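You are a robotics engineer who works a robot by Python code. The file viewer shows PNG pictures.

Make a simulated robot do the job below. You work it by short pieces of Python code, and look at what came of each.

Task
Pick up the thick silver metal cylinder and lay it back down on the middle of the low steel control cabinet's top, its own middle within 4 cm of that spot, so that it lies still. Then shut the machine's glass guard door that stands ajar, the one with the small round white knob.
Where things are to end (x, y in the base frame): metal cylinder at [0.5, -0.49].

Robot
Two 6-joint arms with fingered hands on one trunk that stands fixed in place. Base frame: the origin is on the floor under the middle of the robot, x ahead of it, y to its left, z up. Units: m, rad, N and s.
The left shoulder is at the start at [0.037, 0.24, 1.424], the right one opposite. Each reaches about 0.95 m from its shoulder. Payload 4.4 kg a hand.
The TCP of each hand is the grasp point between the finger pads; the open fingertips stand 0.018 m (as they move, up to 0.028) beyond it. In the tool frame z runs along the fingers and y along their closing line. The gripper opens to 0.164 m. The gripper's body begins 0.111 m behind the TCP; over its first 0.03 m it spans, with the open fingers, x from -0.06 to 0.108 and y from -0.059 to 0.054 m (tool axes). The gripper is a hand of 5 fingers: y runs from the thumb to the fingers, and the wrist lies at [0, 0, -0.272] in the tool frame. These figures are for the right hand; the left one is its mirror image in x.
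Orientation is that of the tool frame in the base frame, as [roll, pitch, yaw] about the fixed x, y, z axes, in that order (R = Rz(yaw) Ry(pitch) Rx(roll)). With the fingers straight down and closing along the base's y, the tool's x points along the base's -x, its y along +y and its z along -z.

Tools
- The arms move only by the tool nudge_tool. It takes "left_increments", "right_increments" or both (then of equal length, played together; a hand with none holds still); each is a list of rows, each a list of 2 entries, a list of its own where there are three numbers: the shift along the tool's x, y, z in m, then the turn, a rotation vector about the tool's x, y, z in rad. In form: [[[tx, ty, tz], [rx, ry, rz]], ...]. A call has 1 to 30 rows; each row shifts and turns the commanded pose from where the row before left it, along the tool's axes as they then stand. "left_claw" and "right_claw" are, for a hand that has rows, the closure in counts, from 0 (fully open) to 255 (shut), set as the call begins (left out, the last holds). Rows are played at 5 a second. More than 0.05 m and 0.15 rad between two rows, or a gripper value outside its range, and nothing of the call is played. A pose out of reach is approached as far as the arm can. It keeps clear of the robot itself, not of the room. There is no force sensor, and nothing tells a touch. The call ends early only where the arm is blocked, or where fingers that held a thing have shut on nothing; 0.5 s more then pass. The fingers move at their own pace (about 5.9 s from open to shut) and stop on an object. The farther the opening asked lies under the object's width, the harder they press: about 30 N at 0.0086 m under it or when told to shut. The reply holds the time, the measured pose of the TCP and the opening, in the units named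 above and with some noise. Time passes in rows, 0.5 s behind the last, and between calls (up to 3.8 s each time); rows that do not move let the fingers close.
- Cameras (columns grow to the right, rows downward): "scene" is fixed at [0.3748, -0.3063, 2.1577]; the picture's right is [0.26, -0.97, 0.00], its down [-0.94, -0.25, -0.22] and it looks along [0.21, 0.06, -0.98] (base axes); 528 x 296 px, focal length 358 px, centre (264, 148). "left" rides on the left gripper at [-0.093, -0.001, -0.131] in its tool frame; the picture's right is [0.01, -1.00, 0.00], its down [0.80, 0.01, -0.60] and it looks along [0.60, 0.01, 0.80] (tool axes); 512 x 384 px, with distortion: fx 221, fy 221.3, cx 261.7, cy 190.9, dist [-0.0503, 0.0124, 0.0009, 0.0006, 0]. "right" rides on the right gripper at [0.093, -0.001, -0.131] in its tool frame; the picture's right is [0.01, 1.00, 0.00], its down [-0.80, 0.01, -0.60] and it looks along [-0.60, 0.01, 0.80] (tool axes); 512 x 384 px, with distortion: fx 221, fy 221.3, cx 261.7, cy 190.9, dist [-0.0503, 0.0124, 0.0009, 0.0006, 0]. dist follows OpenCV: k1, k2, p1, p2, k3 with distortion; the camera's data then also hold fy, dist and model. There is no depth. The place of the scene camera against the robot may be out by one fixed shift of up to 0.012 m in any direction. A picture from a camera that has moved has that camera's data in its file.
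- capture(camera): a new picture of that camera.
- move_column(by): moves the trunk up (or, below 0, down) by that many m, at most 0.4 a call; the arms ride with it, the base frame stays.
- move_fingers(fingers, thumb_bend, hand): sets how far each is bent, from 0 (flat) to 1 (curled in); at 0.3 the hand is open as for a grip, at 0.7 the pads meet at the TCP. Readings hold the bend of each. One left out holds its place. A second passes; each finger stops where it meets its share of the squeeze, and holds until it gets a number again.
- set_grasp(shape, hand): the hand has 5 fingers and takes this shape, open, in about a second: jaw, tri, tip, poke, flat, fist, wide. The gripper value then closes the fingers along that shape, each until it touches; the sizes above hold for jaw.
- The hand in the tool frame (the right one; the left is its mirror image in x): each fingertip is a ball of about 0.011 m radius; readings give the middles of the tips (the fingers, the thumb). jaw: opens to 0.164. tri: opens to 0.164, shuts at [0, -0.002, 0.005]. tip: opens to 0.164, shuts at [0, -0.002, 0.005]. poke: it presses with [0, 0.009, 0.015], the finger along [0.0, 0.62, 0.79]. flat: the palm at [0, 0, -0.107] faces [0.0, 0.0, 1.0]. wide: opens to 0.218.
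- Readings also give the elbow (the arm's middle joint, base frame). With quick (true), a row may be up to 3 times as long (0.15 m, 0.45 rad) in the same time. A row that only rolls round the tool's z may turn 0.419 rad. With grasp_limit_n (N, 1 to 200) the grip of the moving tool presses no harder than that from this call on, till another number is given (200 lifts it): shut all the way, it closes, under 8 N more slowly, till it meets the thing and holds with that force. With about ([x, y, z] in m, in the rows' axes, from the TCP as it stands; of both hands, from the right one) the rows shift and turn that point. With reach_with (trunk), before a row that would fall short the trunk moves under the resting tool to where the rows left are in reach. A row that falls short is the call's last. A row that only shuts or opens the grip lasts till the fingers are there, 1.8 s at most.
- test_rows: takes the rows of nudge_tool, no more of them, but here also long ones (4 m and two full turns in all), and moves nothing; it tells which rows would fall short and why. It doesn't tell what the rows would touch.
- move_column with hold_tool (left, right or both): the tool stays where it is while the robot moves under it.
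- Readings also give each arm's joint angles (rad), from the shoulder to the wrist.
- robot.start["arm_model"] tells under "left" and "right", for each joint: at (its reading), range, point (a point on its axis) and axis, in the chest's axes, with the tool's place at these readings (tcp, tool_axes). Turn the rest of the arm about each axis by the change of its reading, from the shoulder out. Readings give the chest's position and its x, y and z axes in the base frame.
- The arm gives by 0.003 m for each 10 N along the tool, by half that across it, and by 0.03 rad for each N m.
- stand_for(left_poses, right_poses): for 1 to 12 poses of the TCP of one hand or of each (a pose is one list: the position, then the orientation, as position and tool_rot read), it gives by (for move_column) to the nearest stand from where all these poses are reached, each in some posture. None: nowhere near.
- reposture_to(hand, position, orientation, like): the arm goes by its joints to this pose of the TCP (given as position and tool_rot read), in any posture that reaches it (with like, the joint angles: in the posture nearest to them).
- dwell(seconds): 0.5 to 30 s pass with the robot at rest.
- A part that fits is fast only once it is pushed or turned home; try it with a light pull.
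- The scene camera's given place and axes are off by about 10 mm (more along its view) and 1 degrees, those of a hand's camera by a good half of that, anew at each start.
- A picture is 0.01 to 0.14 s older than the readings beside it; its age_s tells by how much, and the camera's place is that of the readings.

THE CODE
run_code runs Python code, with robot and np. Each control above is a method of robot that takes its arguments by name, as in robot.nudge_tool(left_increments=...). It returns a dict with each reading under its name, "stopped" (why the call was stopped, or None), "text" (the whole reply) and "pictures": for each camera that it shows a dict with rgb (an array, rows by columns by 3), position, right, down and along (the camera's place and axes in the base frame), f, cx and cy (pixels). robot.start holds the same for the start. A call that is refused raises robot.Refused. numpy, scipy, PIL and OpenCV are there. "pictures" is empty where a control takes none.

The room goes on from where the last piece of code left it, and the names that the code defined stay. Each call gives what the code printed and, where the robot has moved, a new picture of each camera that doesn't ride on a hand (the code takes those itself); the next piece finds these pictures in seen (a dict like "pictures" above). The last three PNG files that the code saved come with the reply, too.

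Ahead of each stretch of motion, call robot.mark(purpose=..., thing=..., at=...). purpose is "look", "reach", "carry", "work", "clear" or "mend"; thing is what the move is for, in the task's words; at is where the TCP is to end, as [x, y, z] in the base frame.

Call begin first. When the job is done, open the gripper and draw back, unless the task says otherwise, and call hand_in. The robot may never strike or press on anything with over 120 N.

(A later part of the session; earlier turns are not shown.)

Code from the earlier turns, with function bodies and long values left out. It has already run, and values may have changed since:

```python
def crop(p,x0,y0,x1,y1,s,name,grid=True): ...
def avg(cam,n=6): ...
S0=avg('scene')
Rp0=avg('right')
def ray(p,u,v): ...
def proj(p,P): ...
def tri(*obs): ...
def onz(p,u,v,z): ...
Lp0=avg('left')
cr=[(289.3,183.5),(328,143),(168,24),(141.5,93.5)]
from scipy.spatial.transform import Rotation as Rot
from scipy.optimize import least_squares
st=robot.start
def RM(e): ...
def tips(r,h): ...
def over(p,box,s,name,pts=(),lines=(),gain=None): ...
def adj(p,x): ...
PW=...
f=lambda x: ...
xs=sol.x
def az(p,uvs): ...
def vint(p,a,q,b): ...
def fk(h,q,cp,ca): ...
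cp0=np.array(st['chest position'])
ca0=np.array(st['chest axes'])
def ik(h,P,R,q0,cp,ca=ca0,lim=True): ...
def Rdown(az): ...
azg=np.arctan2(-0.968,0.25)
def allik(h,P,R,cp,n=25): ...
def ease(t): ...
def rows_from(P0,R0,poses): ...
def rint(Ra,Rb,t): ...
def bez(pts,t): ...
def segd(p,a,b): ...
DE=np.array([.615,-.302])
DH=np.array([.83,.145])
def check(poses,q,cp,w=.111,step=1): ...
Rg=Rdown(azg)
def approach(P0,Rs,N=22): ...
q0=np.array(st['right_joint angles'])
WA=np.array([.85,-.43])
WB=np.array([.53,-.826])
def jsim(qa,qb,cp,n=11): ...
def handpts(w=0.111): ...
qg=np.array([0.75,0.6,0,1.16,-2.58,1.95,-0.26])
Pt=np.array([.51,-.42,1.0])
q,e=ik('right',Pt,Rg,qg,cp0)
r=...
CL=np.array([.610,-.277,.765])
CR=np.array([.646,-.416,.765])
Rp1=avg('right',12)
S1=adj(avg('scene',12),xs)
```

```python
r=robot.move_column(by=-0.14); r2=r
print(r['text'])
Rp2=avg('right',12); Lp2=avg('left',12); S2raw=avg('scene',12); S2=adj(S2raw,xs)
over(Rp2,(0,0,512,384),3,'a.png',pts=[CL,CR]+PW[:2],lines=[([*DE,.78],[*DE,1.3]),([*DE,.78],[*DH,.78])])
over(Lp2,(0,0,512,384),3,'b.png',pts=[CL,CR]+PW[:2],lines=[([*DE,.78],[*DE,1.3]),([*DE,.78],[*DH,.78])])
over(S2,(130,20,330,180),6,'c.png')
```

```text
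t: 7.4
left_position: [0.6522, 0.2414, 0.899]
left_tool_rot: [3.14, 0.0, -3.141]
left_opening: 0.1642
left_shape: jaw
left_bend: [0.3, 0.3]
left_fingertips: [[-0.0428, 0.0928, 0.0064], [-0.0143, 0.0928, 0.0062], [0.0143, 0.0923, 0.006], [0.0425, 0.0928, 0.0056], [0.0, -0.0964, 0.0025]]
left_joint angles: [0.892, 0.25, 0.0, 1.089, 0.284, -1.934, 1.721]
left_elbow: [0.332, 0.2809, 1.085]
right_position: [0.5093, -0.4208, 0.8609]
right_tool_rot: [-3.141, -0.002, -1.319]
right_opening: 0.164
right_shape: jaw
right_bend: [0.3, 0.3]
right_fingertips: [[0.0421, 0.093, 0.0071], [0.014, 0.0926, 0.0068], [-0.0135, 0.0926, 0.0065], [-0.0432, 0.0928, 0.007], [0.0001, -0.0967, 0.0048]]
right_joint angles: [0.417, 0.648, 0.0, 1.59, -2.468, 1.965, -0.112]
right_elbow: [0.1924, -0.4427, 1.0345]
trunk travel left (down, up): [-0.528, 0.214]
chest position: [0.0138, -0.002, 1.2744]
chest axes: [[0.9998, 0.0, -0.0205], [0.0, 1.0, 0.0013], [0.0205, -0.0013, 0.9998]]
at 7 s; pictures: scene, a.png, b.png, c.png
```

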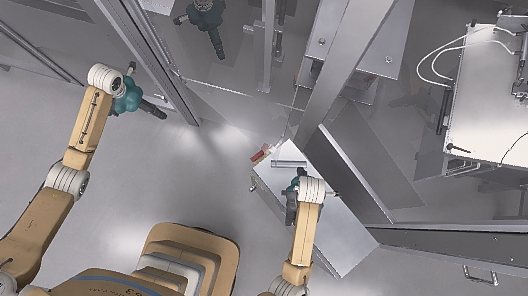

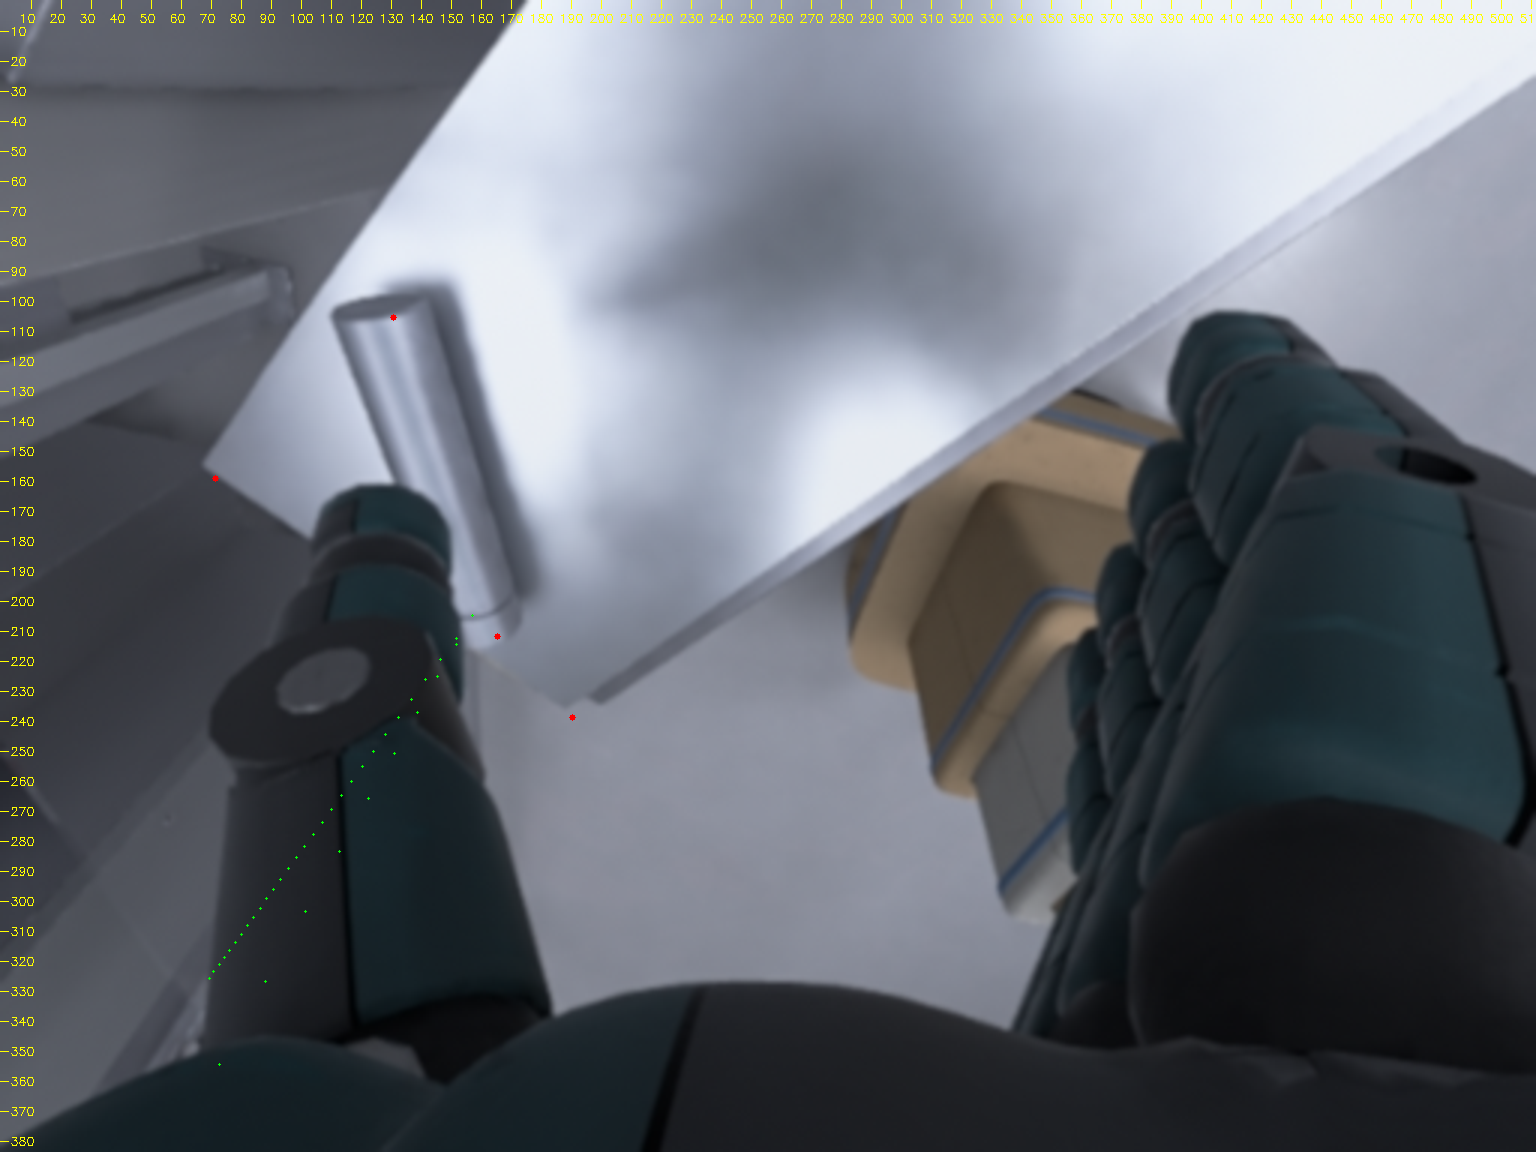

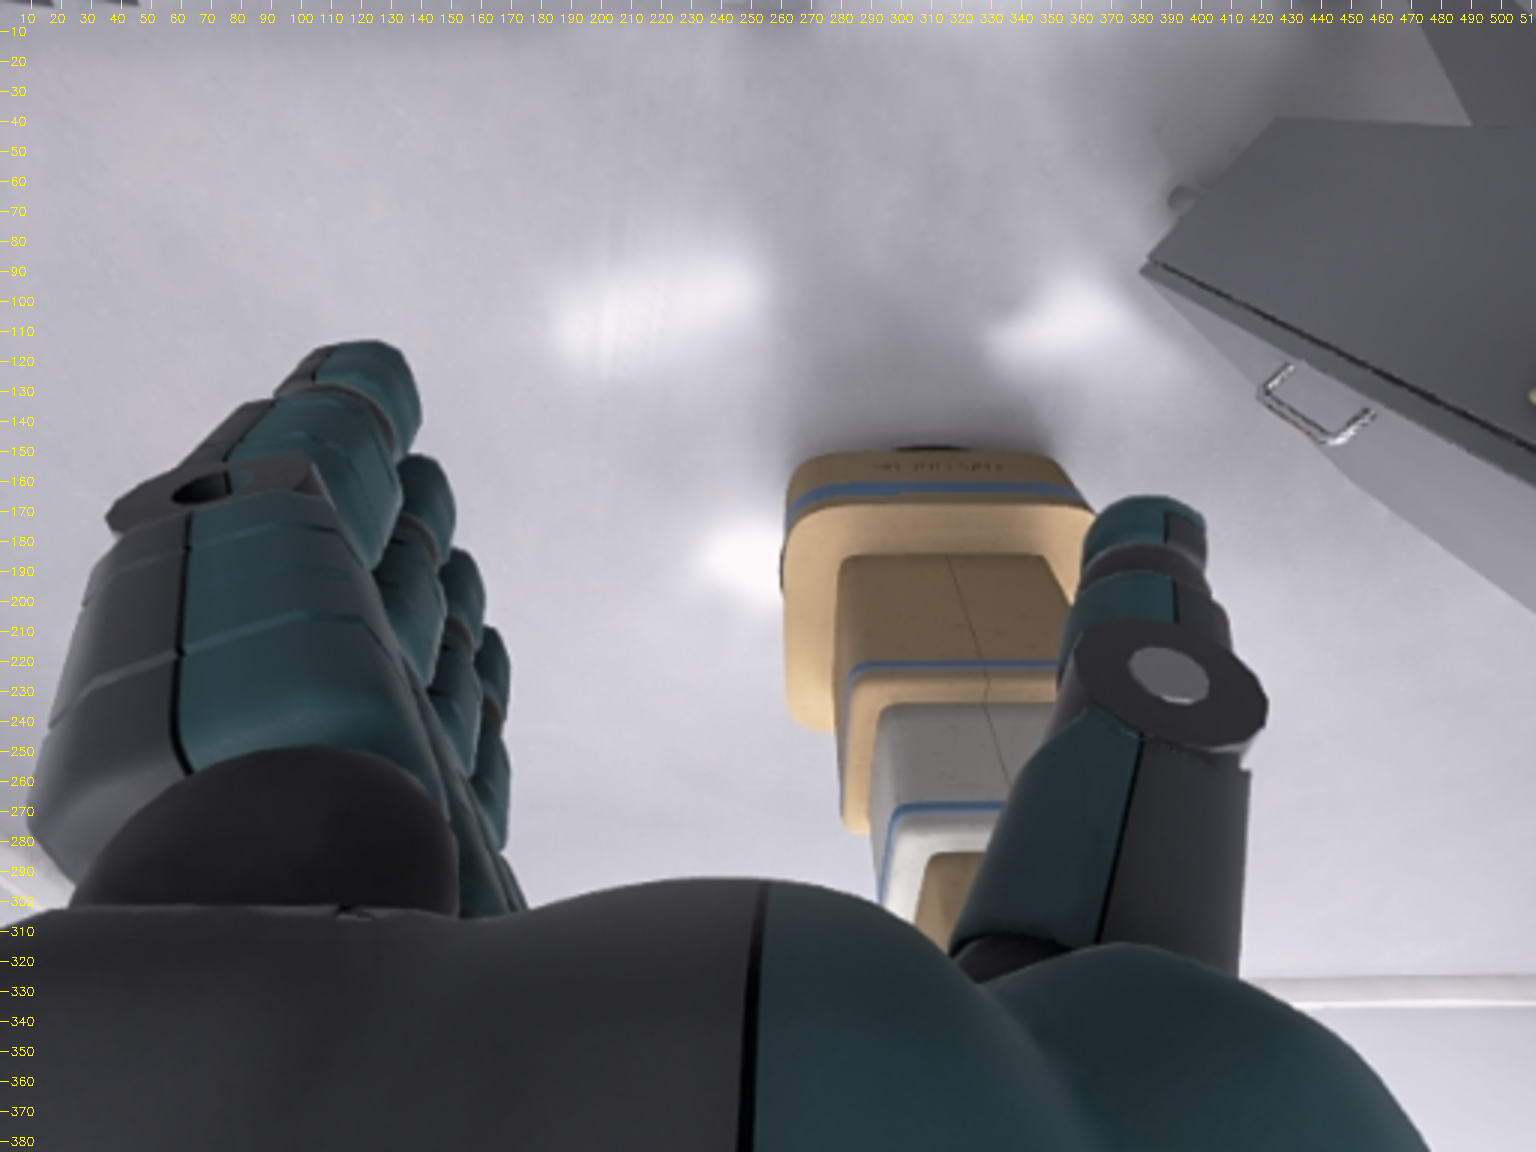

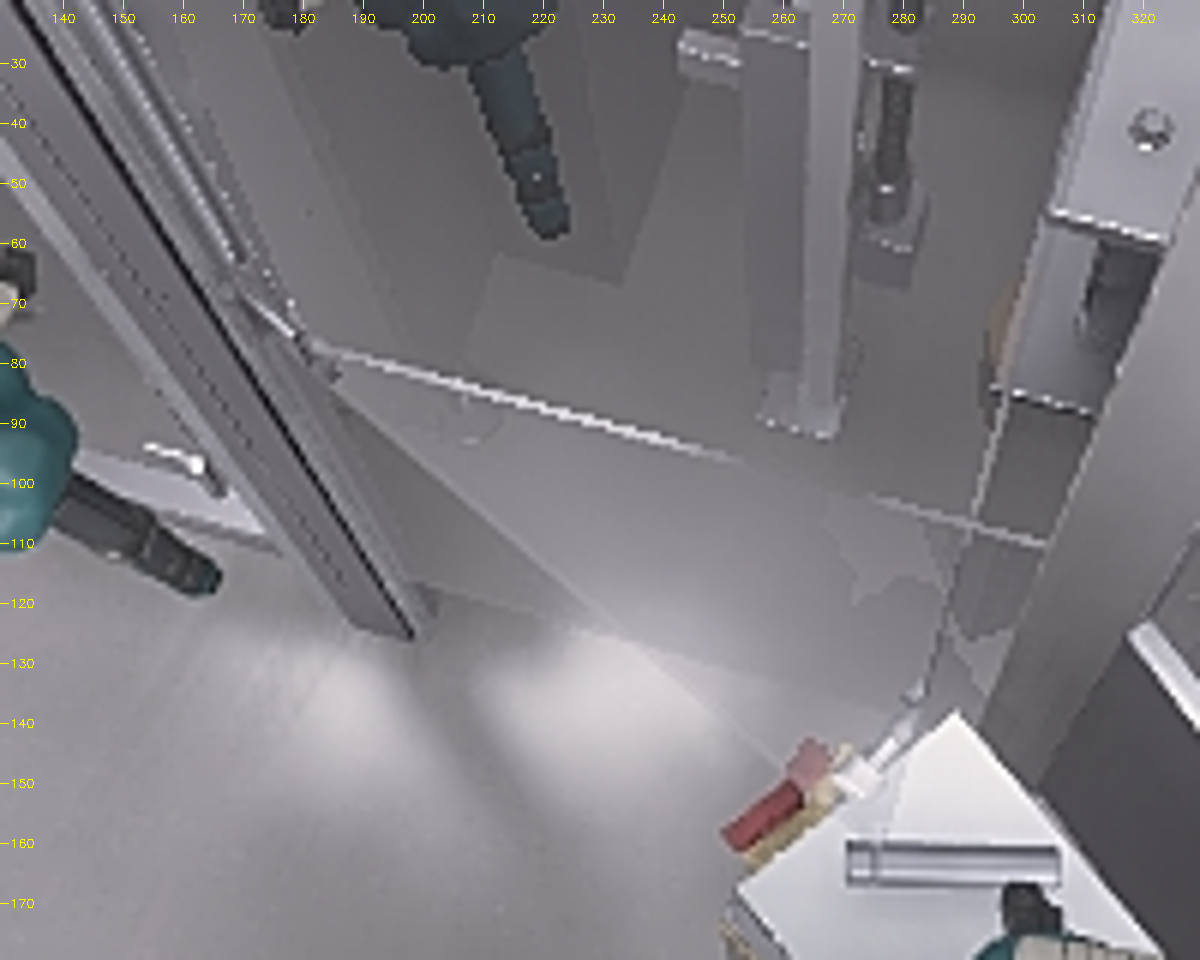

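```python
over(Rp2,(55,85,215,245),7,'a.png')
over(S2,(140,0,240,130),8,'b.png')
over(S2,(270,155,390,290),8,'c.png',pts=list(tips(r2,'right'))+[Rp2['position']])
```

```text
at 7 s; pictures: a.png, b.png, c.png
```

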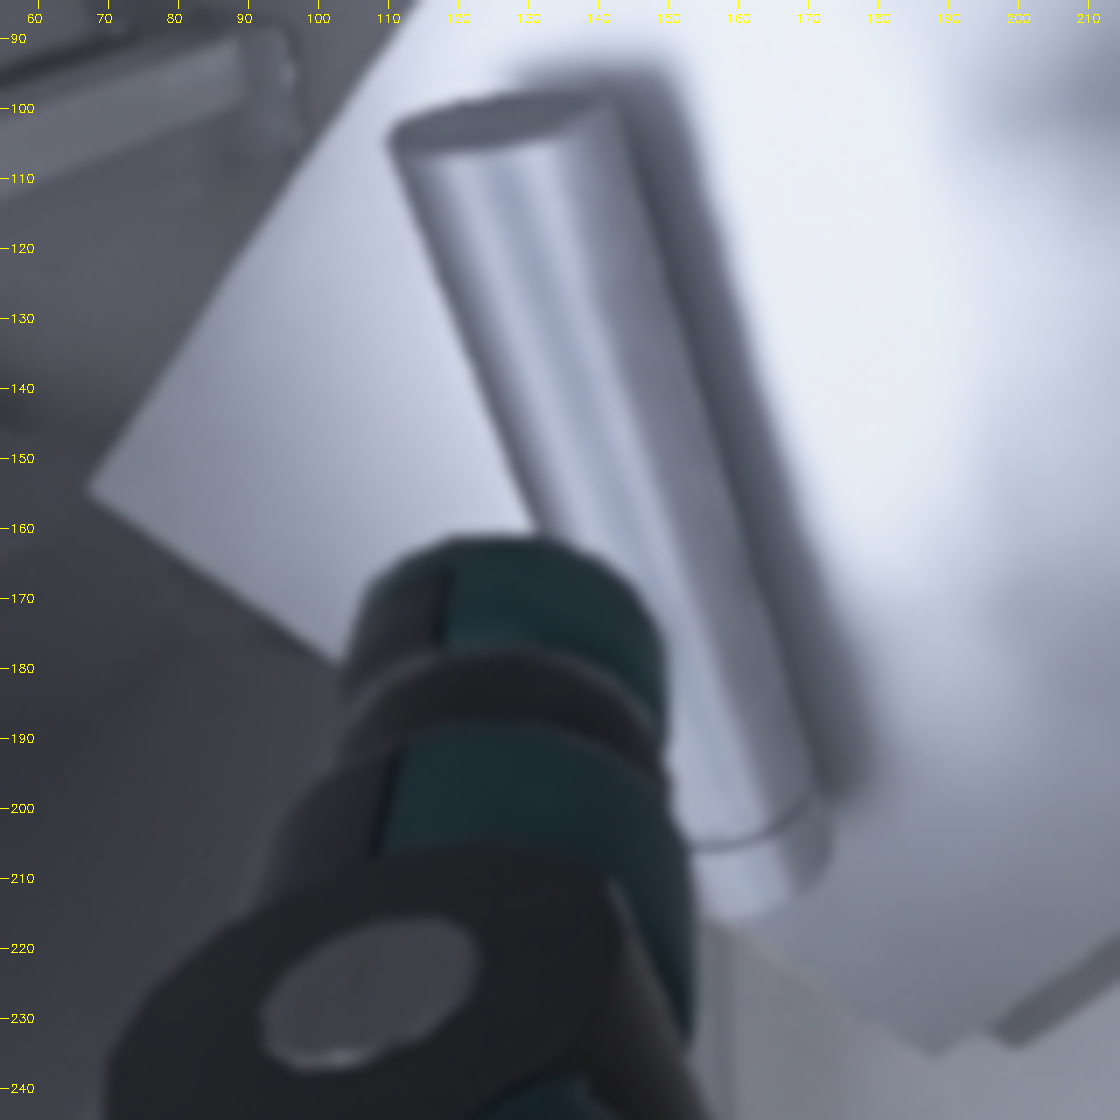

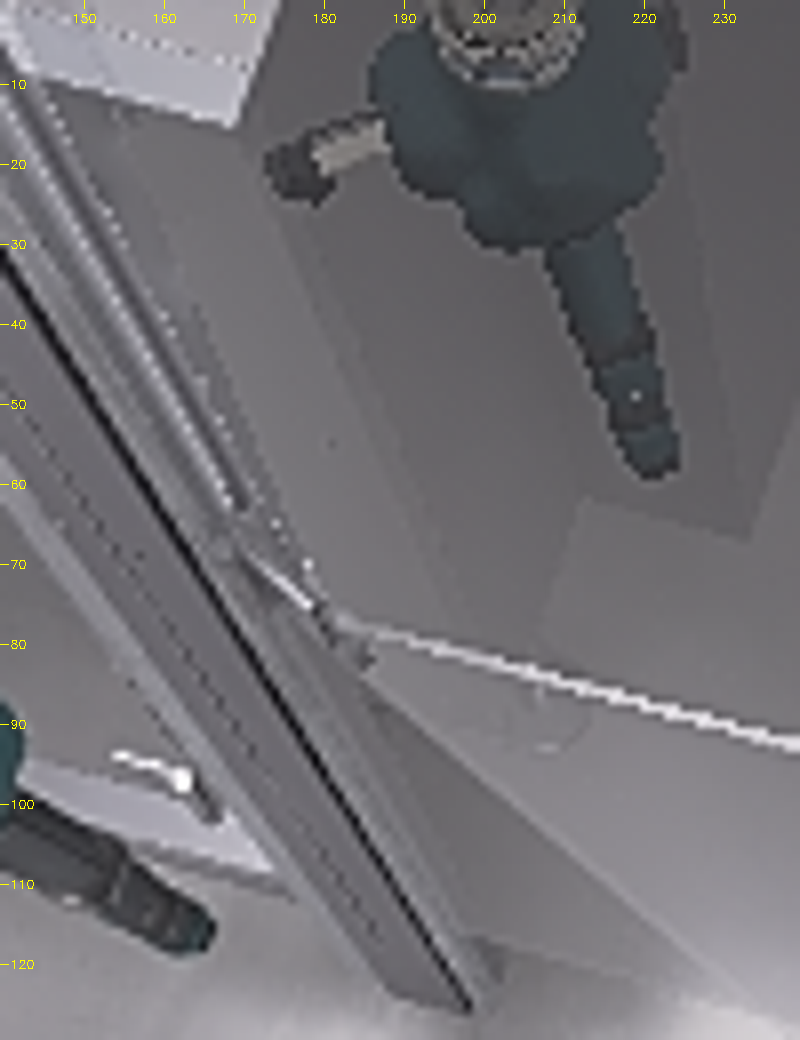

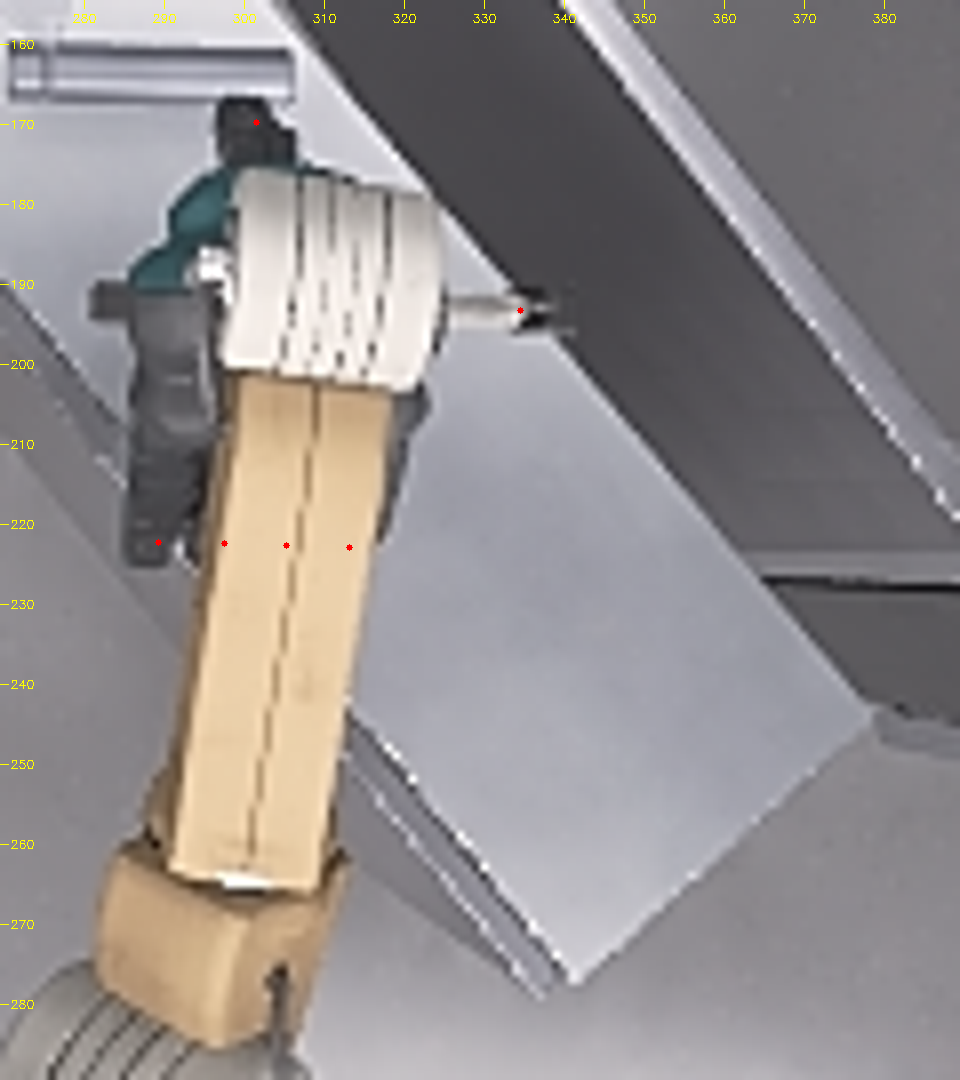

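```python
def adjh(p,x):
    B=np.c_[p['right'],p['down'],p['along']]
    return adj(p,np.r_[B@x[:3],B@x[3:6]])
def corners(c):
    cx,cy,z,th,a,b=c; u=np.array([np.cos(th),np.sin(th),0]); v=np.array([np.sin(th),-np.cos(th),0]); o=np.array([cx,cy,z])
    return np.array([o+a*u+b*v,o+a*u-b*v,o-a*u-b*v,o-a*u+b*v])
def linedist(p,uv,A,d):
    o,r=ray(p,*uv); n=np.cross(r,d); n/=np.linalg.norm(n)
    t=np.linalg.lstsq(np.c_[r,-d],A-o,rcond=None)[0][0]
    return (A-o)@n, p['f']/t
extra=[]
def unpack(x): return x[:6],x[6:12],x[12:18],x[18:24],x[24:29],x[29:33],x[33:36]
def res(x):
    s,rr,ll,c,cy,dr,kn=unpack(x)
    S=adj(S0,s);A0,A1,A2=[adjh(p,rr) for p in (Rp0,Rp1,Rp2)];B0=adjh(Lp0,ll);K=corners(c);o=[]
    def pt(p,P,uv,w): o.extend(((proj(p,P)-np.array(uv))/w).ravel())
    pt(S,K,[(288.7,138),(252.3,167.3),(341.5,278),(379.3,244)],.6)
    pt(A0,K,cr,.8); pt(A1,K[:2],[(123.7,117.5),(206.3,185.7)],.5); pt(A2,K[:2],[(66.7,154.6),(188,235.7)],.5); pt(B0,K[1],(481.5,134.5),1)
    pt(S,tips(st,'left')[4],(152,103.2),1);pt(S,tips(r2,'left')[4],(163,115.7),1)
    a=np.array([np.cos(cy[2]),np.sin(cy[2]),0]);M=np.array([cy[0],cy[1],c[2]+cy[4]]);E=np.array([M-a*cy[3],M+a*cy[3]])
    pt(S,E,[(270.4,163.1),(306.2,163.9)],.6);pt(A0,E,[(307,154.7),(263.5,164.5)],1);pt(A1,E[1],(174,77),.7);pt(A2,E[1],(126,102),.6)
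    for p,uvs in ((A1,[(163.3,79),(180.3,150),(196.7,149)]),(A2,[(110,106),(131,160),(170.8,197),(143,102),(173.5,206)])):
        for uv in uvs:
            d,k=linedist(p,uv,M,a); o.append((abs(d)-cy[4])*k/.7)
    # door: edge x,y, angle, bottom z
    D=np.array([dr[0],dr[1],dr[3]]);u=np.array([np.sin(dr[2]),np.cos(dr[2]),0]);n=np.array([-u[1],u[0],0])
    mir=lambda P:P-2*((P-D)@n)*n
    pt(S,mir(tips(st,'left')[4]),(217,38),1);pt(S,mir(tips(r2,'left')[4]),(221.3,56.2),1)
    for p,uvs in ((S,[(188,87),(230,122),(260,147.5),(270,156)]),(A0,[(320,168.5),(364,188.5)]),(B0,[(402,5),(511,86)])):
        for uv in uvs:
            d,k=linedist(p,uv,D,u);o.append(d*k/.8)
    for uv in [(278,156),(284,134),(292,105),(297,86)]:
        d,k=linedist(S,uv,D,np.array([0,0,1.]));o.append(d*k/.8)
    F=D+u*kn[0];F[2]=kn[1]
    pt(S,F+n*kn[2],(272.5,149),.8);pt(A0,F+n*kn[2],(334.5,229),.8);pt(A0,F,(327,237),1.2);pt(S,F,(278.5,142.5),1.2)
    for fn in extra: fn(o,pt,rr,K,M,a,cy,D,u,n,F,kn,S)
    return np.r_[o,s[:3]/.01,s[3:]/.015,rr[:3]/.004,rr[3:]/.008,ll[:3]/.004,ll[3:]/.008]
x0=np.r_[xs,np.zeros(12),.5,-.49,.75,np.radians(55.3),.27,.097,.628,-.347,azg,.072,.015,.615,-.302,np.radians(25),.8,.015,1.1,.026]
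def solve(x0):
    sol=least_squares(res,x0,x_scale=0.01); sd=np.sqrt(np.diag(np.linalg.inv(sol.jac.T@sol.jac)))
    for nme,a,b in zip('scene right left cab cyl door knob'.split(),unpack(sol.x),unpack(sd)): print(nme,a.round(4),'+-',b.round(4))
    print(sol.fun.round(1)); return sol.x
np.set_printoptions(suppress=True,linewidth=160)
X=solve(x0)
```

```text
scene [ 0.0009  0.0009  0.0059 -0.0139  0.0086  0.0181] +- [0.0072 0.0048 0.0042 0.0034 0.0052 0.004 ]
right [ 0.0028  0.0028  0.0013  0.0007 -0.0084  0.0001] +- [0.0022 0.0027 0.0027 0.0034 0.0042 0.0042]
left [ 0.0016 -0.0017 -0.0031  0.0048  0.004   0.0012] +- [0.0037 0.0033 0.0034 0.0065 0.0053 0.0064]
cab [ 0.5031 -0.4907  0.7525  0.9616  0.2686  0.0966] +- [0.0012 0.0012 0.0037 0.0049 0.0011 0.0006]
cyl [ 0.6299 -0.3486 -1.3134  0.0705  0.0148] +- [0.0013 0.0015 0.0077 0.0011 0.0004]
door [ 0.6193 -0.3024  0.4348  0.7876] +- [0.003  0.0026 0.0055 0.0076]
knob [0.0118 1.101  0.0268] +- [0.0028 0.0049 0.0024]
[ 1.  -0.  -0.1  0.5  0.4 -0.7  0.1 -0.   0.1  0.5  0.2  0.5 -0.4  0.1  0.4 -0.5 -0.3 -0.8 -0.5 -0.   0.6  0.1  0.   1.  -0.1  0.1  0.5 -0.7  0.2 -0.1  0.
  0.4 -0.3  0.4  0.1  0.2  0.9 -0.3 -1.5 -0.8  0.7  0.1 -0.2 -1.   0.4  0.5  0.  -0.4  0.3 -0.5 -0.7 -0.5 -0.  -0.6  0.1 -0.6 -0.6 -0.6  0.  -0.   0.4  0.1
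  0.2  0.1 -0.2 -0.   0.  -0.2  0.  -0.1 -0.4  0.2 -0.2 -0.1  0.1  0.1  0.6 -0.9  0.6  1.2  0.7  0.7  0.3  0.1 -1.   0.   0.4 -0.4 -0.8  0.6  0.5  0.2]
at 7 s; pictures: none, as the robot has not moved
```

```python
def geo(X):
    s,rr,ll,c,cy,dr,kn=unpack(X)
    return np.array([cy[0],cy[1],c[2]+cy[4]]),np.array([np.cos(cy[2]),np.sin(cy[2]),0]),Rdown(cy[2])
C,ax,Rg=geo(X); DE=X[29:31]
def cur(r): return np.array(r['right_position']),RM(r['right_tool_rot'])
def show(r):
    print('stopped',r['stopped']); print('\n'.join(l for l in r['text'].split('\n') if not l.startswith('left_')))
Pc,Rc=cur(r)
Ppre=C+0.05*ax; Ppre[2]=0.825
N=14
poses=[(bez([Pc,Ppre+[-0.01,-0.008,0.03],Ppre],ease((i+1)/N)),rint(Rc,Rg,(i+1)/N)) for i in range(N)]
rows=rows_from(Pc,Rc,poses)
Pgr=C+0.04*ax;Pgr[2]=0.775
print(robot.test_rows(right_increments=rows_from(Pc,Rc,poses+[(Pgr,Rg)]))['text'])
robot.mark(purpose='reach',thing='thick silver metal cylinder',at=Pgr.round(3).tolist())
r=robot.nudge_tool(right_increments=rows,right_claw=165); r3=r; show(r)
Rp3=avg('right',12)
A3=adjh(Rp3,X[6:12]); D=np.array([*DE,X[32]]); ud=np.array([np.sin(X[31]),np.cos(X[31]),0])
over(A3,(0,0,512,384),3,'a.png',pts=[C-.0705*ax,C+.0705*ax]+list(corners(X[18:24])[:2])+list(tips(r,'right')),lines=[(D,D+[0,0,.5]),(D,D+.49*ud)])
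```

```text
every row is in reach
right fingertips at the last pose, as now bent (base frame): [[0.562, -0.451, 0.767], [0.554, -0.423, 0.767], [0.547, -0.396, 0.767], [0.54, -0.368, 0.767], [0.734, -0.362, 0.77]]
stopped None
t: 10.7
right_position: [0.642, -0.3954, 0.8227]
right_tool_rot: [3.139, -0.001, -1.309]
right_opening: 0.0587
right_shape: jaw
right_bend: [0.56, 0.56]
right_fingertips: [[0.0434, 0.04, 0.0064], [0.0136, 0.0395, 0.0055], [-0.0139, 0.04, 0.007], [-0.0437, 0.0401, 0.0059], [0.0009, -0.0434, 0.0028]]
right_joint angles: [0.806, 0.466, 0.0, 0.878, -2.726, 1.7, -0.328]
right_elbow: [0.3114, -0.3604, 1.0871]
right joints allow a turn about the tool's z of: [3.316, -2.618]
trunk travel left (down, up): [-0.528, 0.214]
chest position: [0.0134, -0.0021, 1.2753]
chest axes: [[0.9998, 0.0, -0.0218], [0.0, 1.0, 0.0009], [0.0218, -0.0009, 0.9998]]
at 11 s; pictures: scene, a.png
```

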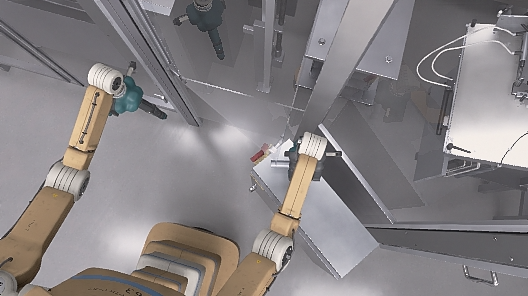

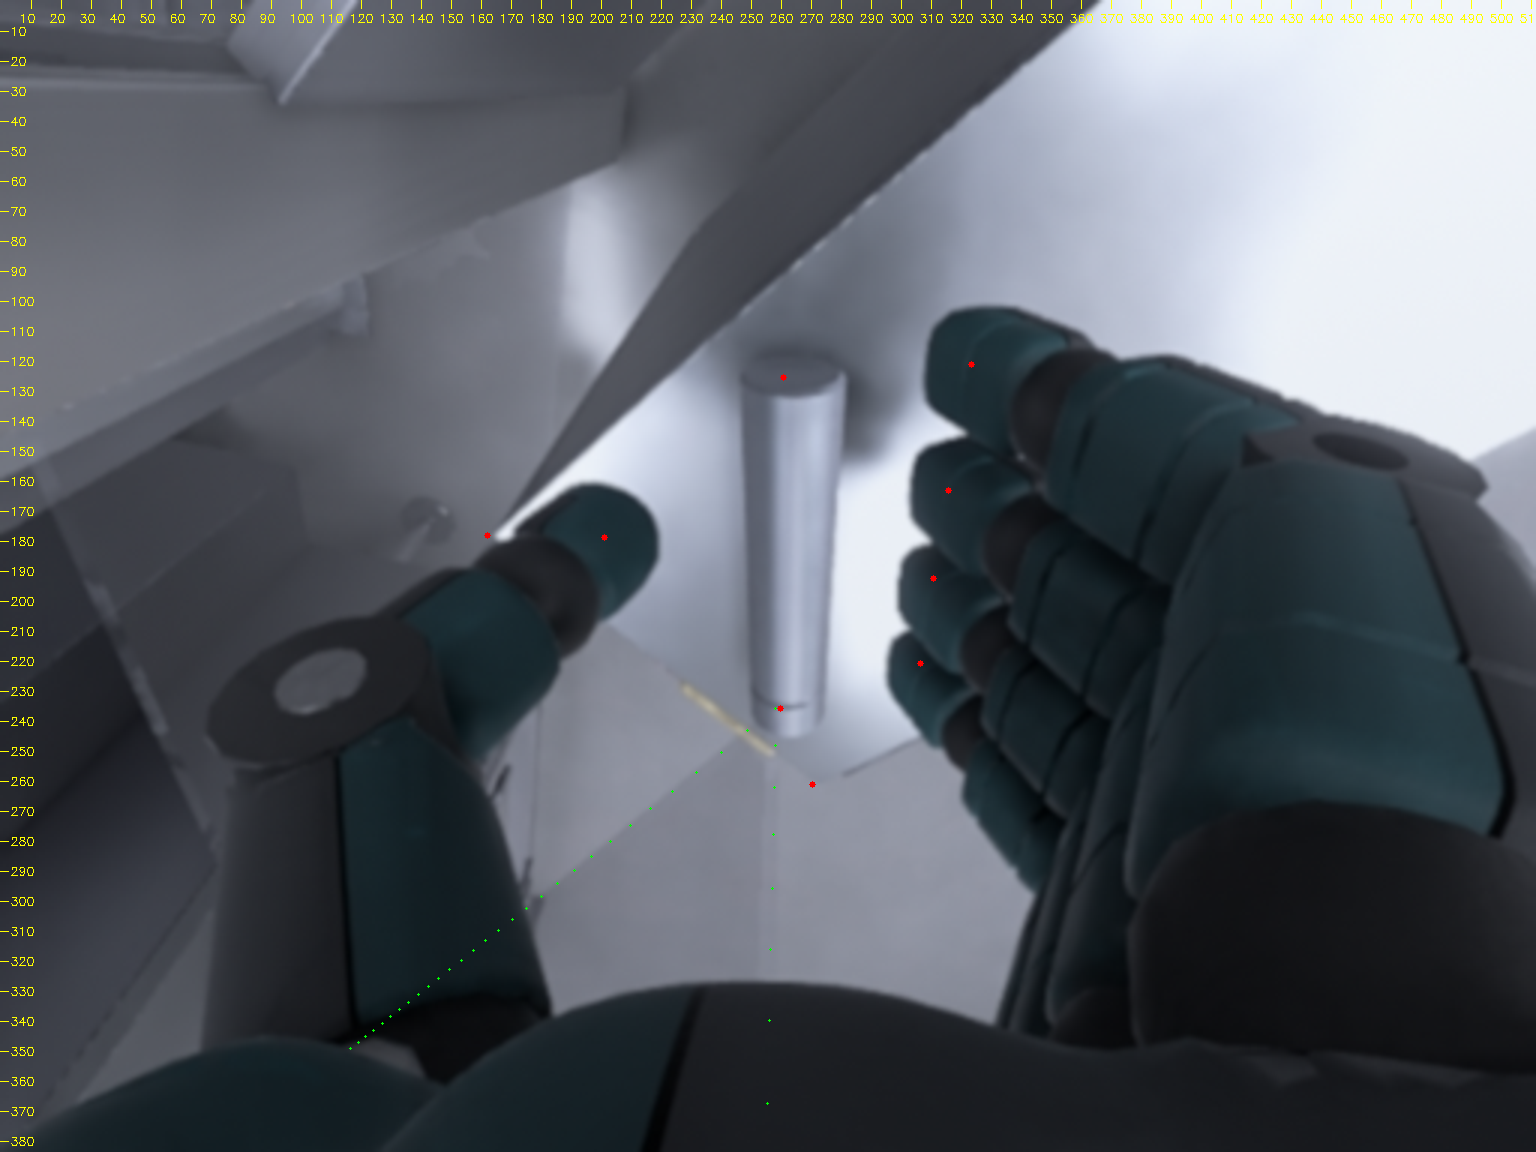

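```python
over(A3,(225,100,305,290),7,'a.png')
def e3(o,pt,rr,K,M,a,cy,D,u,n,F,kn,S):
    A=adjh(Rp3,rr)
    pt(A,M+a*cy[3],(264,125),.6); pt(A,K[1],(273.5,261),1.2)
    for uv in [(246.3,128),(281.5,128),(249.7,232),(275,232)]:
        d,k=linedist(A,uv,M,a); o.append((abs(d)-cy[4])*k/.7)
    for uv in [(167,175.5),(200,146),(366,1)]:
        d,k=linedist(A,uv,K[0],(K[3]-K[0])/np.linalg.norm(K[3]-K[0])); o.append(d*k/.8)
    for uv in [(240,250),(180,299)]:
        d,k=linedist(A,uv,D,u);o.append(d*k/1.2)
    pt(A,tips(r3,'right'),[(327,121),(320,162),(314,194),(309,222),(200,179)],2.5)
    pt(adjh(Rp2,rr),tips(r2,'right')[[0,4]],[(409,124),(130,180)],2.5)
extra=[e3]; X=solve(X)
over(adj(avg('scene'),X[:6]),(250,110,360,200),11,'b.png')
```

```text
scene [ 0.     -0.0011  0.0045 -0.0128  0.008   0.0163] +- [0.0068 0.0047 0.0038 0.0033 0.0049 0.0035]
right [ 0.0008  0.002   0.0044  0.0014 -0.0069  0.0034] +- [0.0008 0.0008 0.0013 0.0021 0.0024 0.0026]
left [ 0.0023 -0.0013 -0.0032  0.0041  0.0064  0.0014] +- [0.0036 0.0032 0.0033 0.0064 0.0049 0.006 ]
cab [ 0.5024 -0.4912  0.7533  0.9589  0.267   0.0954] +- [0.0008 0.0009 0.0015 0.0036 0.0008 0.0004]
cyl [ 0.6288 -0.3495 -1.3148  0.0703  0.0149] +- [0.0007 0.0012 0.0047 0.001  0.0002]
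door [ 0.6196 -0.3039  0.4349  0.7857] +- [0.002  0.0025 0.0044 0.0024]
knob [0.0116 1.0991 0.0267] +- [0.0027 0.0031 0.0022]
[ 1.2  0.7  0.6  0.7  0.4 -1.3 -0.5  0.  -0.1  0.3 -0.4  0.6 -0.9  0.3  0.1 -0.8  0.3 -1.2 -0.1 -0.4 -0.   0.8  0.6  2.1  0.2 -0.  -0.  -0.7 -0.2 -0.1  0.
  0.6 -0.4  0.6  0.1  0.2  0.9 -0.2 -0.9 -1.2  1.   0.   0.1 -0.7 -0.3  0.2 -0.3 -0.9 -0.4 -1.  -0.8 -1.  -0.1 -1.  -0.  -0.6 -0.5 -0.5  0.  -0.2  0.4 -0.2
  0.4  0.2 -0.2 -0.1  0.3 -0.2  0.2 -0.2 -0.3  0.2 -0.1 -0.1 -0.4  0.2 -1.2  0.3 -0.   0.5 -0.4  1.  -0.2 -0.4  0.3 -0.3  0.1  0.  -0.1 -0.4  0.5 -0.1 -0.3
 -0.1 -0.1  0.8  0.3  0.6 -0.9  0.3 -0.9  0.  -0.1  0.5 -0.9  0.5  1.1  0.2  0.5  1.1  0.2 -0.9  0.4  0.6 -0.3 -0.8  0.5  0.8  0.2]
at 11 s; pictures: a.png, b.png
```

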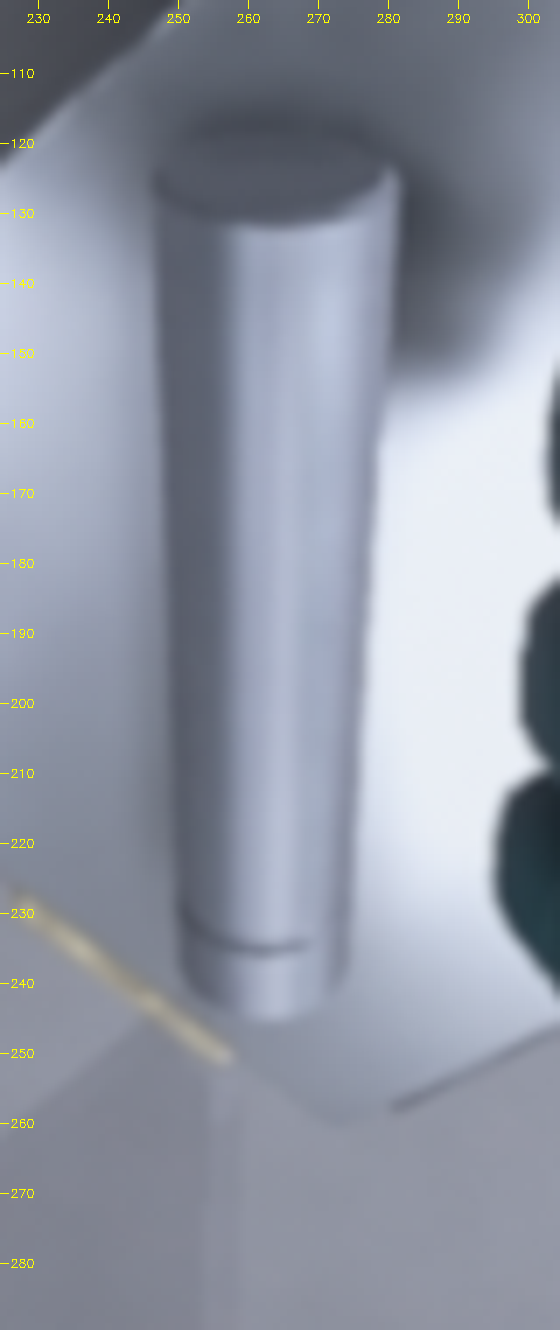

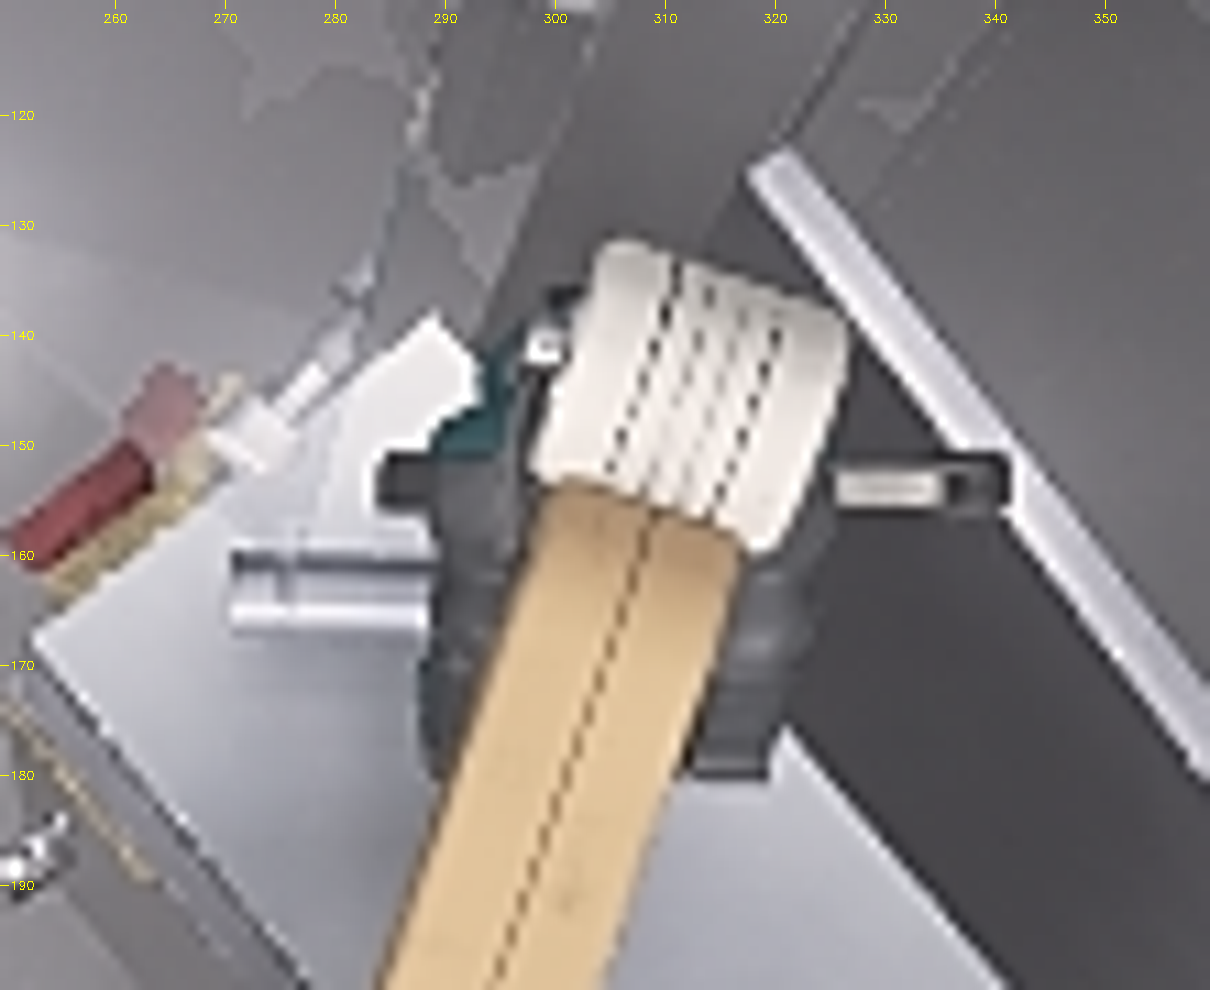

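```python
C,ax,Rg=geo(X); DE=X[29:31]
Pc,Rc=cur(r)
Pgr=C+0.040*ax+0.0015*Rg[:,1]; Pgr[2]=0.7745
N=7
poses=[(Pc+(Pgr-Pc)*ease((i+1)/N),rint(Rc,Rg,(i+1)/N)) for i in range(N)]
r=robot.nudge_tool(right_increments=rows_from(Pc,Rc,poses)); r4=r; show(r); print(Pgr)
Rp4=avg('right',8); A4=adjh(Rp4,X[6:12])
def cyl_lines(C,ax,rad=.0149,h=.0703):
    n=np.cross(ax,[0,0,1]); return [(C-h*ax+s*rad*n,C+h*ax+s*rad*n) for s in(-1,1)]
over(A4,(130,70,400,340),4,'a.png',pts=[C-.0703*ax,C+.0703*ax]+list(tips(r,'right')),lines=cyl_lines(C,ax))
```

```text
stopped None
t: 12.5
right_position: [0.6393, -0.3895, 0.7761]
right_tool_rot: [-3.14, 0.002, -1.316]
right_opening: 0.0587
right_shape: jaw
right_bend: [0.56, 0.56]
right_fingertips: [[0.0434, 0.04, 0.0064], [0.0136, 0.0395, 0.0055], [-0.0139, 0.04, 0.007], [-0.0437, 0.0401, 0.0059], [0.0009, -0.0434, 0.0028]]
right_joint angles: [0.785, 0.428, 0.0, 0.794, -2.749, 1.587, -0.335]
right_elbow: [0.3045, -0.3508, 1.0727]
right joints allow a turn about the tool's z of: [3.316, -2.618]
trunk travel left (down, up): [-0.528, 0.214]
chest position: [0.0133, -0.002, 1.2753]
chest axes: [[0.9998, 0.0, -0.0217], [0.0, 1.0, 0.0009], [0.0217, -0.0009, 0.9998]]
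[ 0.63744053 -0.38856066  0.7745    ]
at 12 s; pictures: scene, a.png
```

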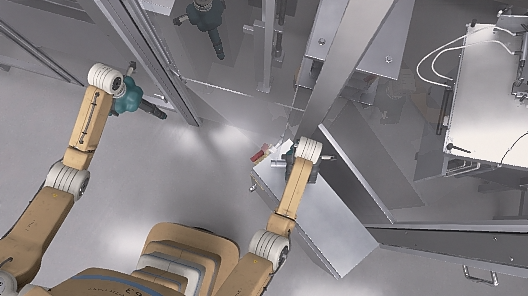

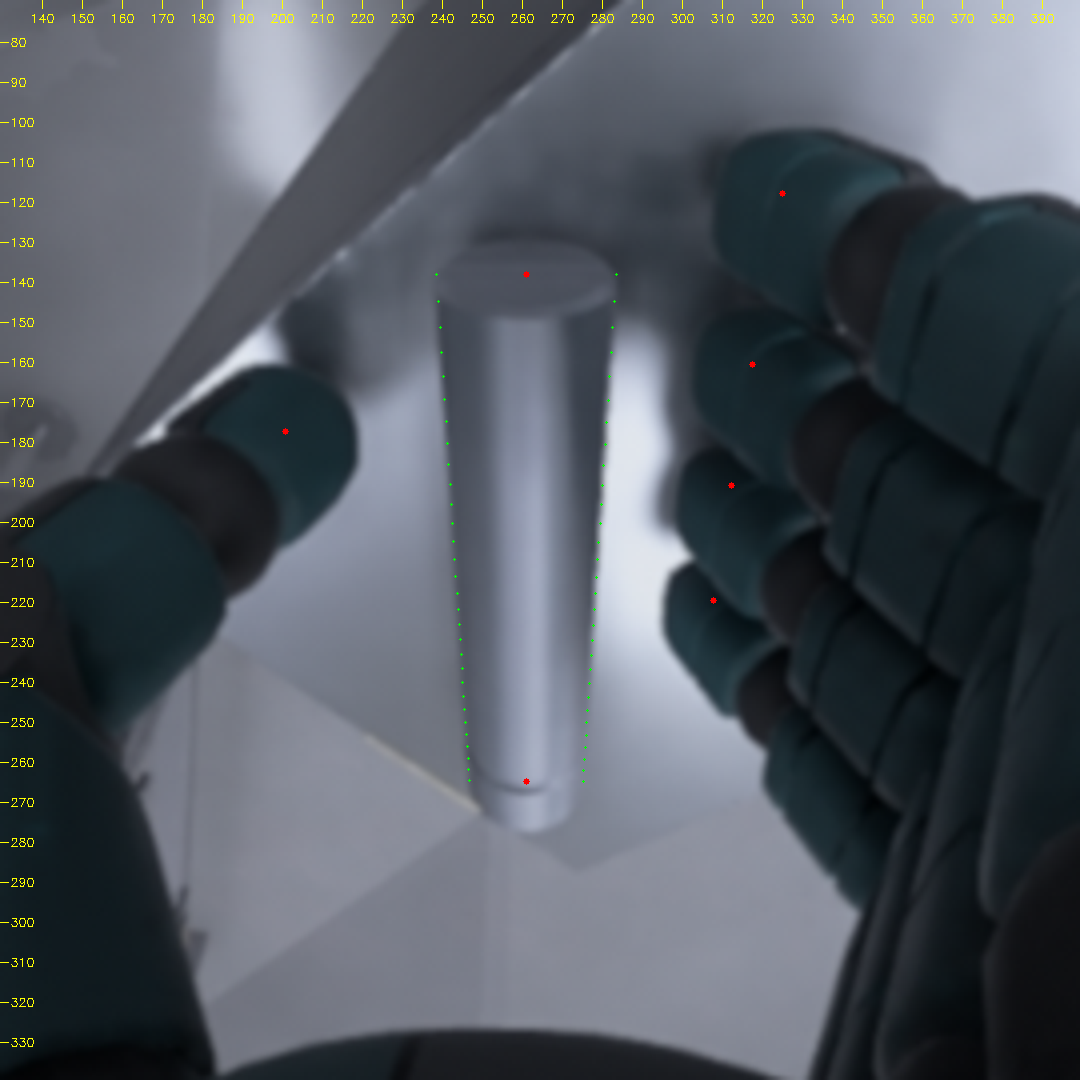

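```python
Z=[[0,0,0],[0,0,0]]
r=robot.nudge_tool(right_increments=[[[0,0.0005,0.0015],[0,0,0]],[[0,0.0005,0.001],[0,0,0]]]+[Z]*6,right_claw=235); r5=r; show(r)
Rp5=avg('right',8); A5=adjh(Rp5,X[6:12])
over(A5,(130,70,400,340),4,'a.png',pts=[C-.0703*ax,C+.0703*ax]+list(tips(r,'right')),lines=cyl_lines(C,ax))
```

```text
stopped None
t: 14.8
right_position: [0.6386, -0.3892, 0.773]
right_tool_rot: [-3.14, 0.002, -1.316]
right_opening: 0.0251
right_shape: jaw
right_bend: [0.65, 0.63]
right_fingertips: [[0.0433, 0.022, 0.0066], [0.0134, 0.0208, 0.007], [-0.0139, 0.0221, 0.0069], [-0.0431, 0.0217, 0.0067], [-0.0003, -0.0269, 0.0023]]
right_joint angles: [0.78, 0.426, 0.0, 0.796, -2.751, 1.583, -0.335]
right_elbow: [0.3022, -0.3492, 1.0758]
right joints allow a turn about the tool's z of: [3.316, -2.618]
trunk travel left (down, up): [-0.528, 0.214]
chest position: [0.0136, -0.0022, 1.2753]
chest axes: [[0.9998, 0.0, -0.022], [0.0, 1.0, 0.001], [0.022, -0.001, 0.9998]]
at 15 s; pictures: scene, a.png
```

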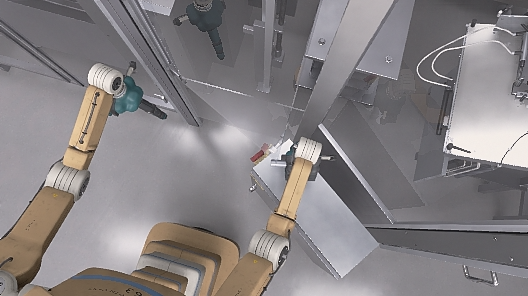

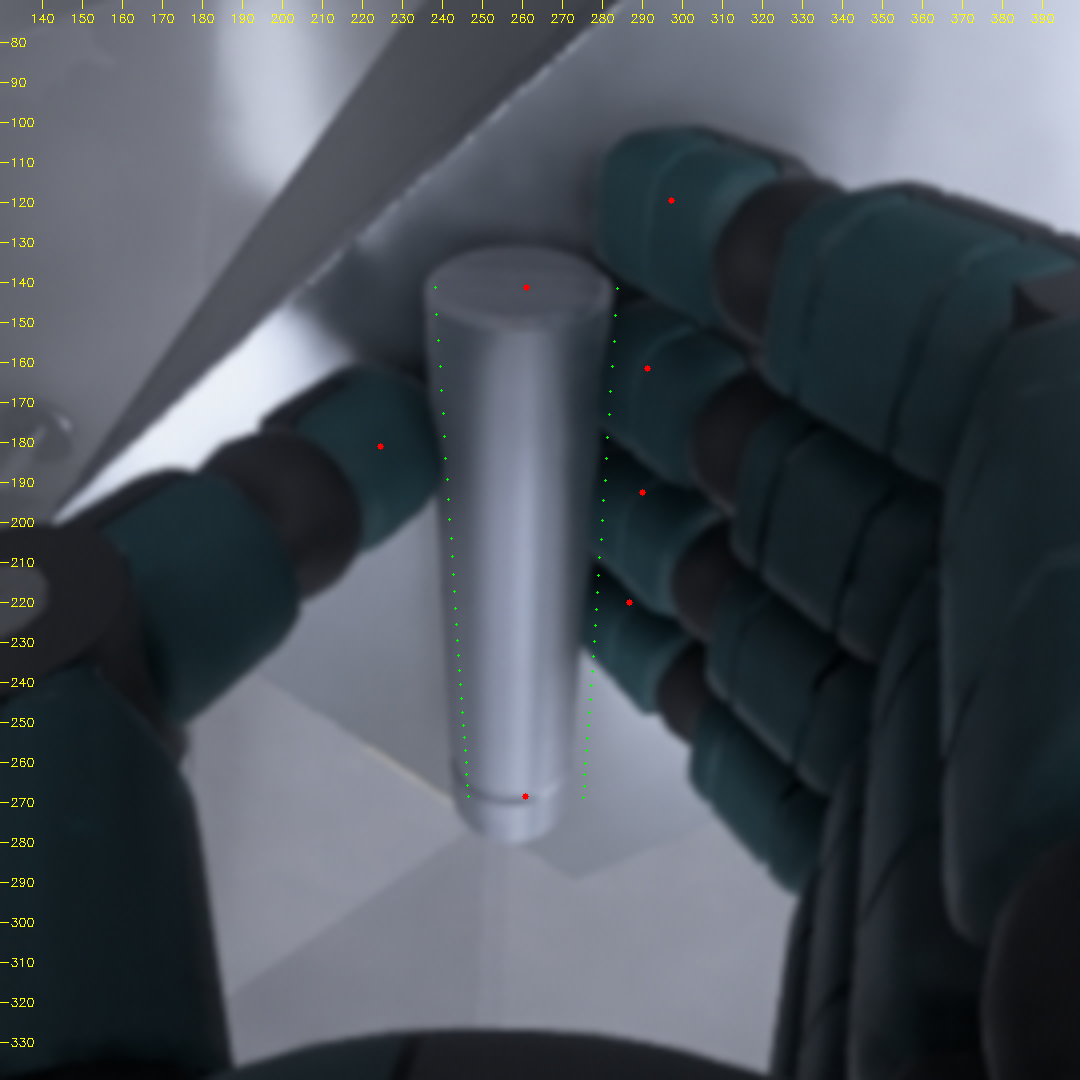

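```python
Pc,Rc=cur(r); Pgrasp=Pc.copy()
m=np.array([-.66,-.75,0])
Pplace=np.array([0.508,-0.530,Pc[2]])
robot.mark(purpose='carry',thing='thick silver metal cylinder',at=Pplace.round(3).tolist())
prof=[(0.001,0.001),(0.005,0.002),(0.013,0.003),(0.023,0.003),(0.035,0.005),(0.048,0.013),(0.062,0.027),(0.077,0.043),(0.092,0.057),(0.105,0.066),(0.114,0.069),(0.118,0.07)]
poses=[(Pc+m*d+[0,0,h],Rc) for d,h in prof]
r=robot.nudge_tool(right_increments=rows_from(Pc,Rc,poses)); r6=r; show(r)
Rp6=avg('right',8); A6=adjh(Rp6,X[6:12]); dP=cur(r)[0]-Pc
over(A6,(130,70,400,340),4,'a.png',pts=[C+dP-.0703*ax,C+dP+.0703*ax]+list(tips(r,'right')),lines=cyl_lines(C+dP,ax))
over(adj(avg('scene'),X[:6]),(240,110,380,250),7,'b.png')
```

```text
stopped None
t: 18.3
right_position: [0.5609, -0.4771, 0.8426]
right_tool_rot: [-3.141, 0.005, -1.318]
right_opening: 0.0252
right_shape: jaw
right_bend: [0.65, 0.63]
right_fingertips: [[0.0431, 0.022, 0.0057], [0.0134, 0.022, 0.0053], [-0.0133, 0.0216, 0.0066], [-0.0429, 0.0223, 0.0056], [0.0, -0.0263, 0.0037]]
right_joint angles: [0.553, 0.677, 0.0, 1.236, -2.499, 1.815, -0.298]
right_elbow: [0.2315, -0.4423, 1.062]
right joints allow a turn about the tool's z of: [3.316, -2.618]
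trunk travel left (down, up): [-0.528, 0.214]
chest position: [0.014, -0.0015, 1.2751]
chest axes: [[0.9998, 0.0, -0.0215], [0.0, 1.0, 0.0018], [0.0215, -0.0018, 0.9998]]
at 18 s; pictures: scene, a.png, b.png
```

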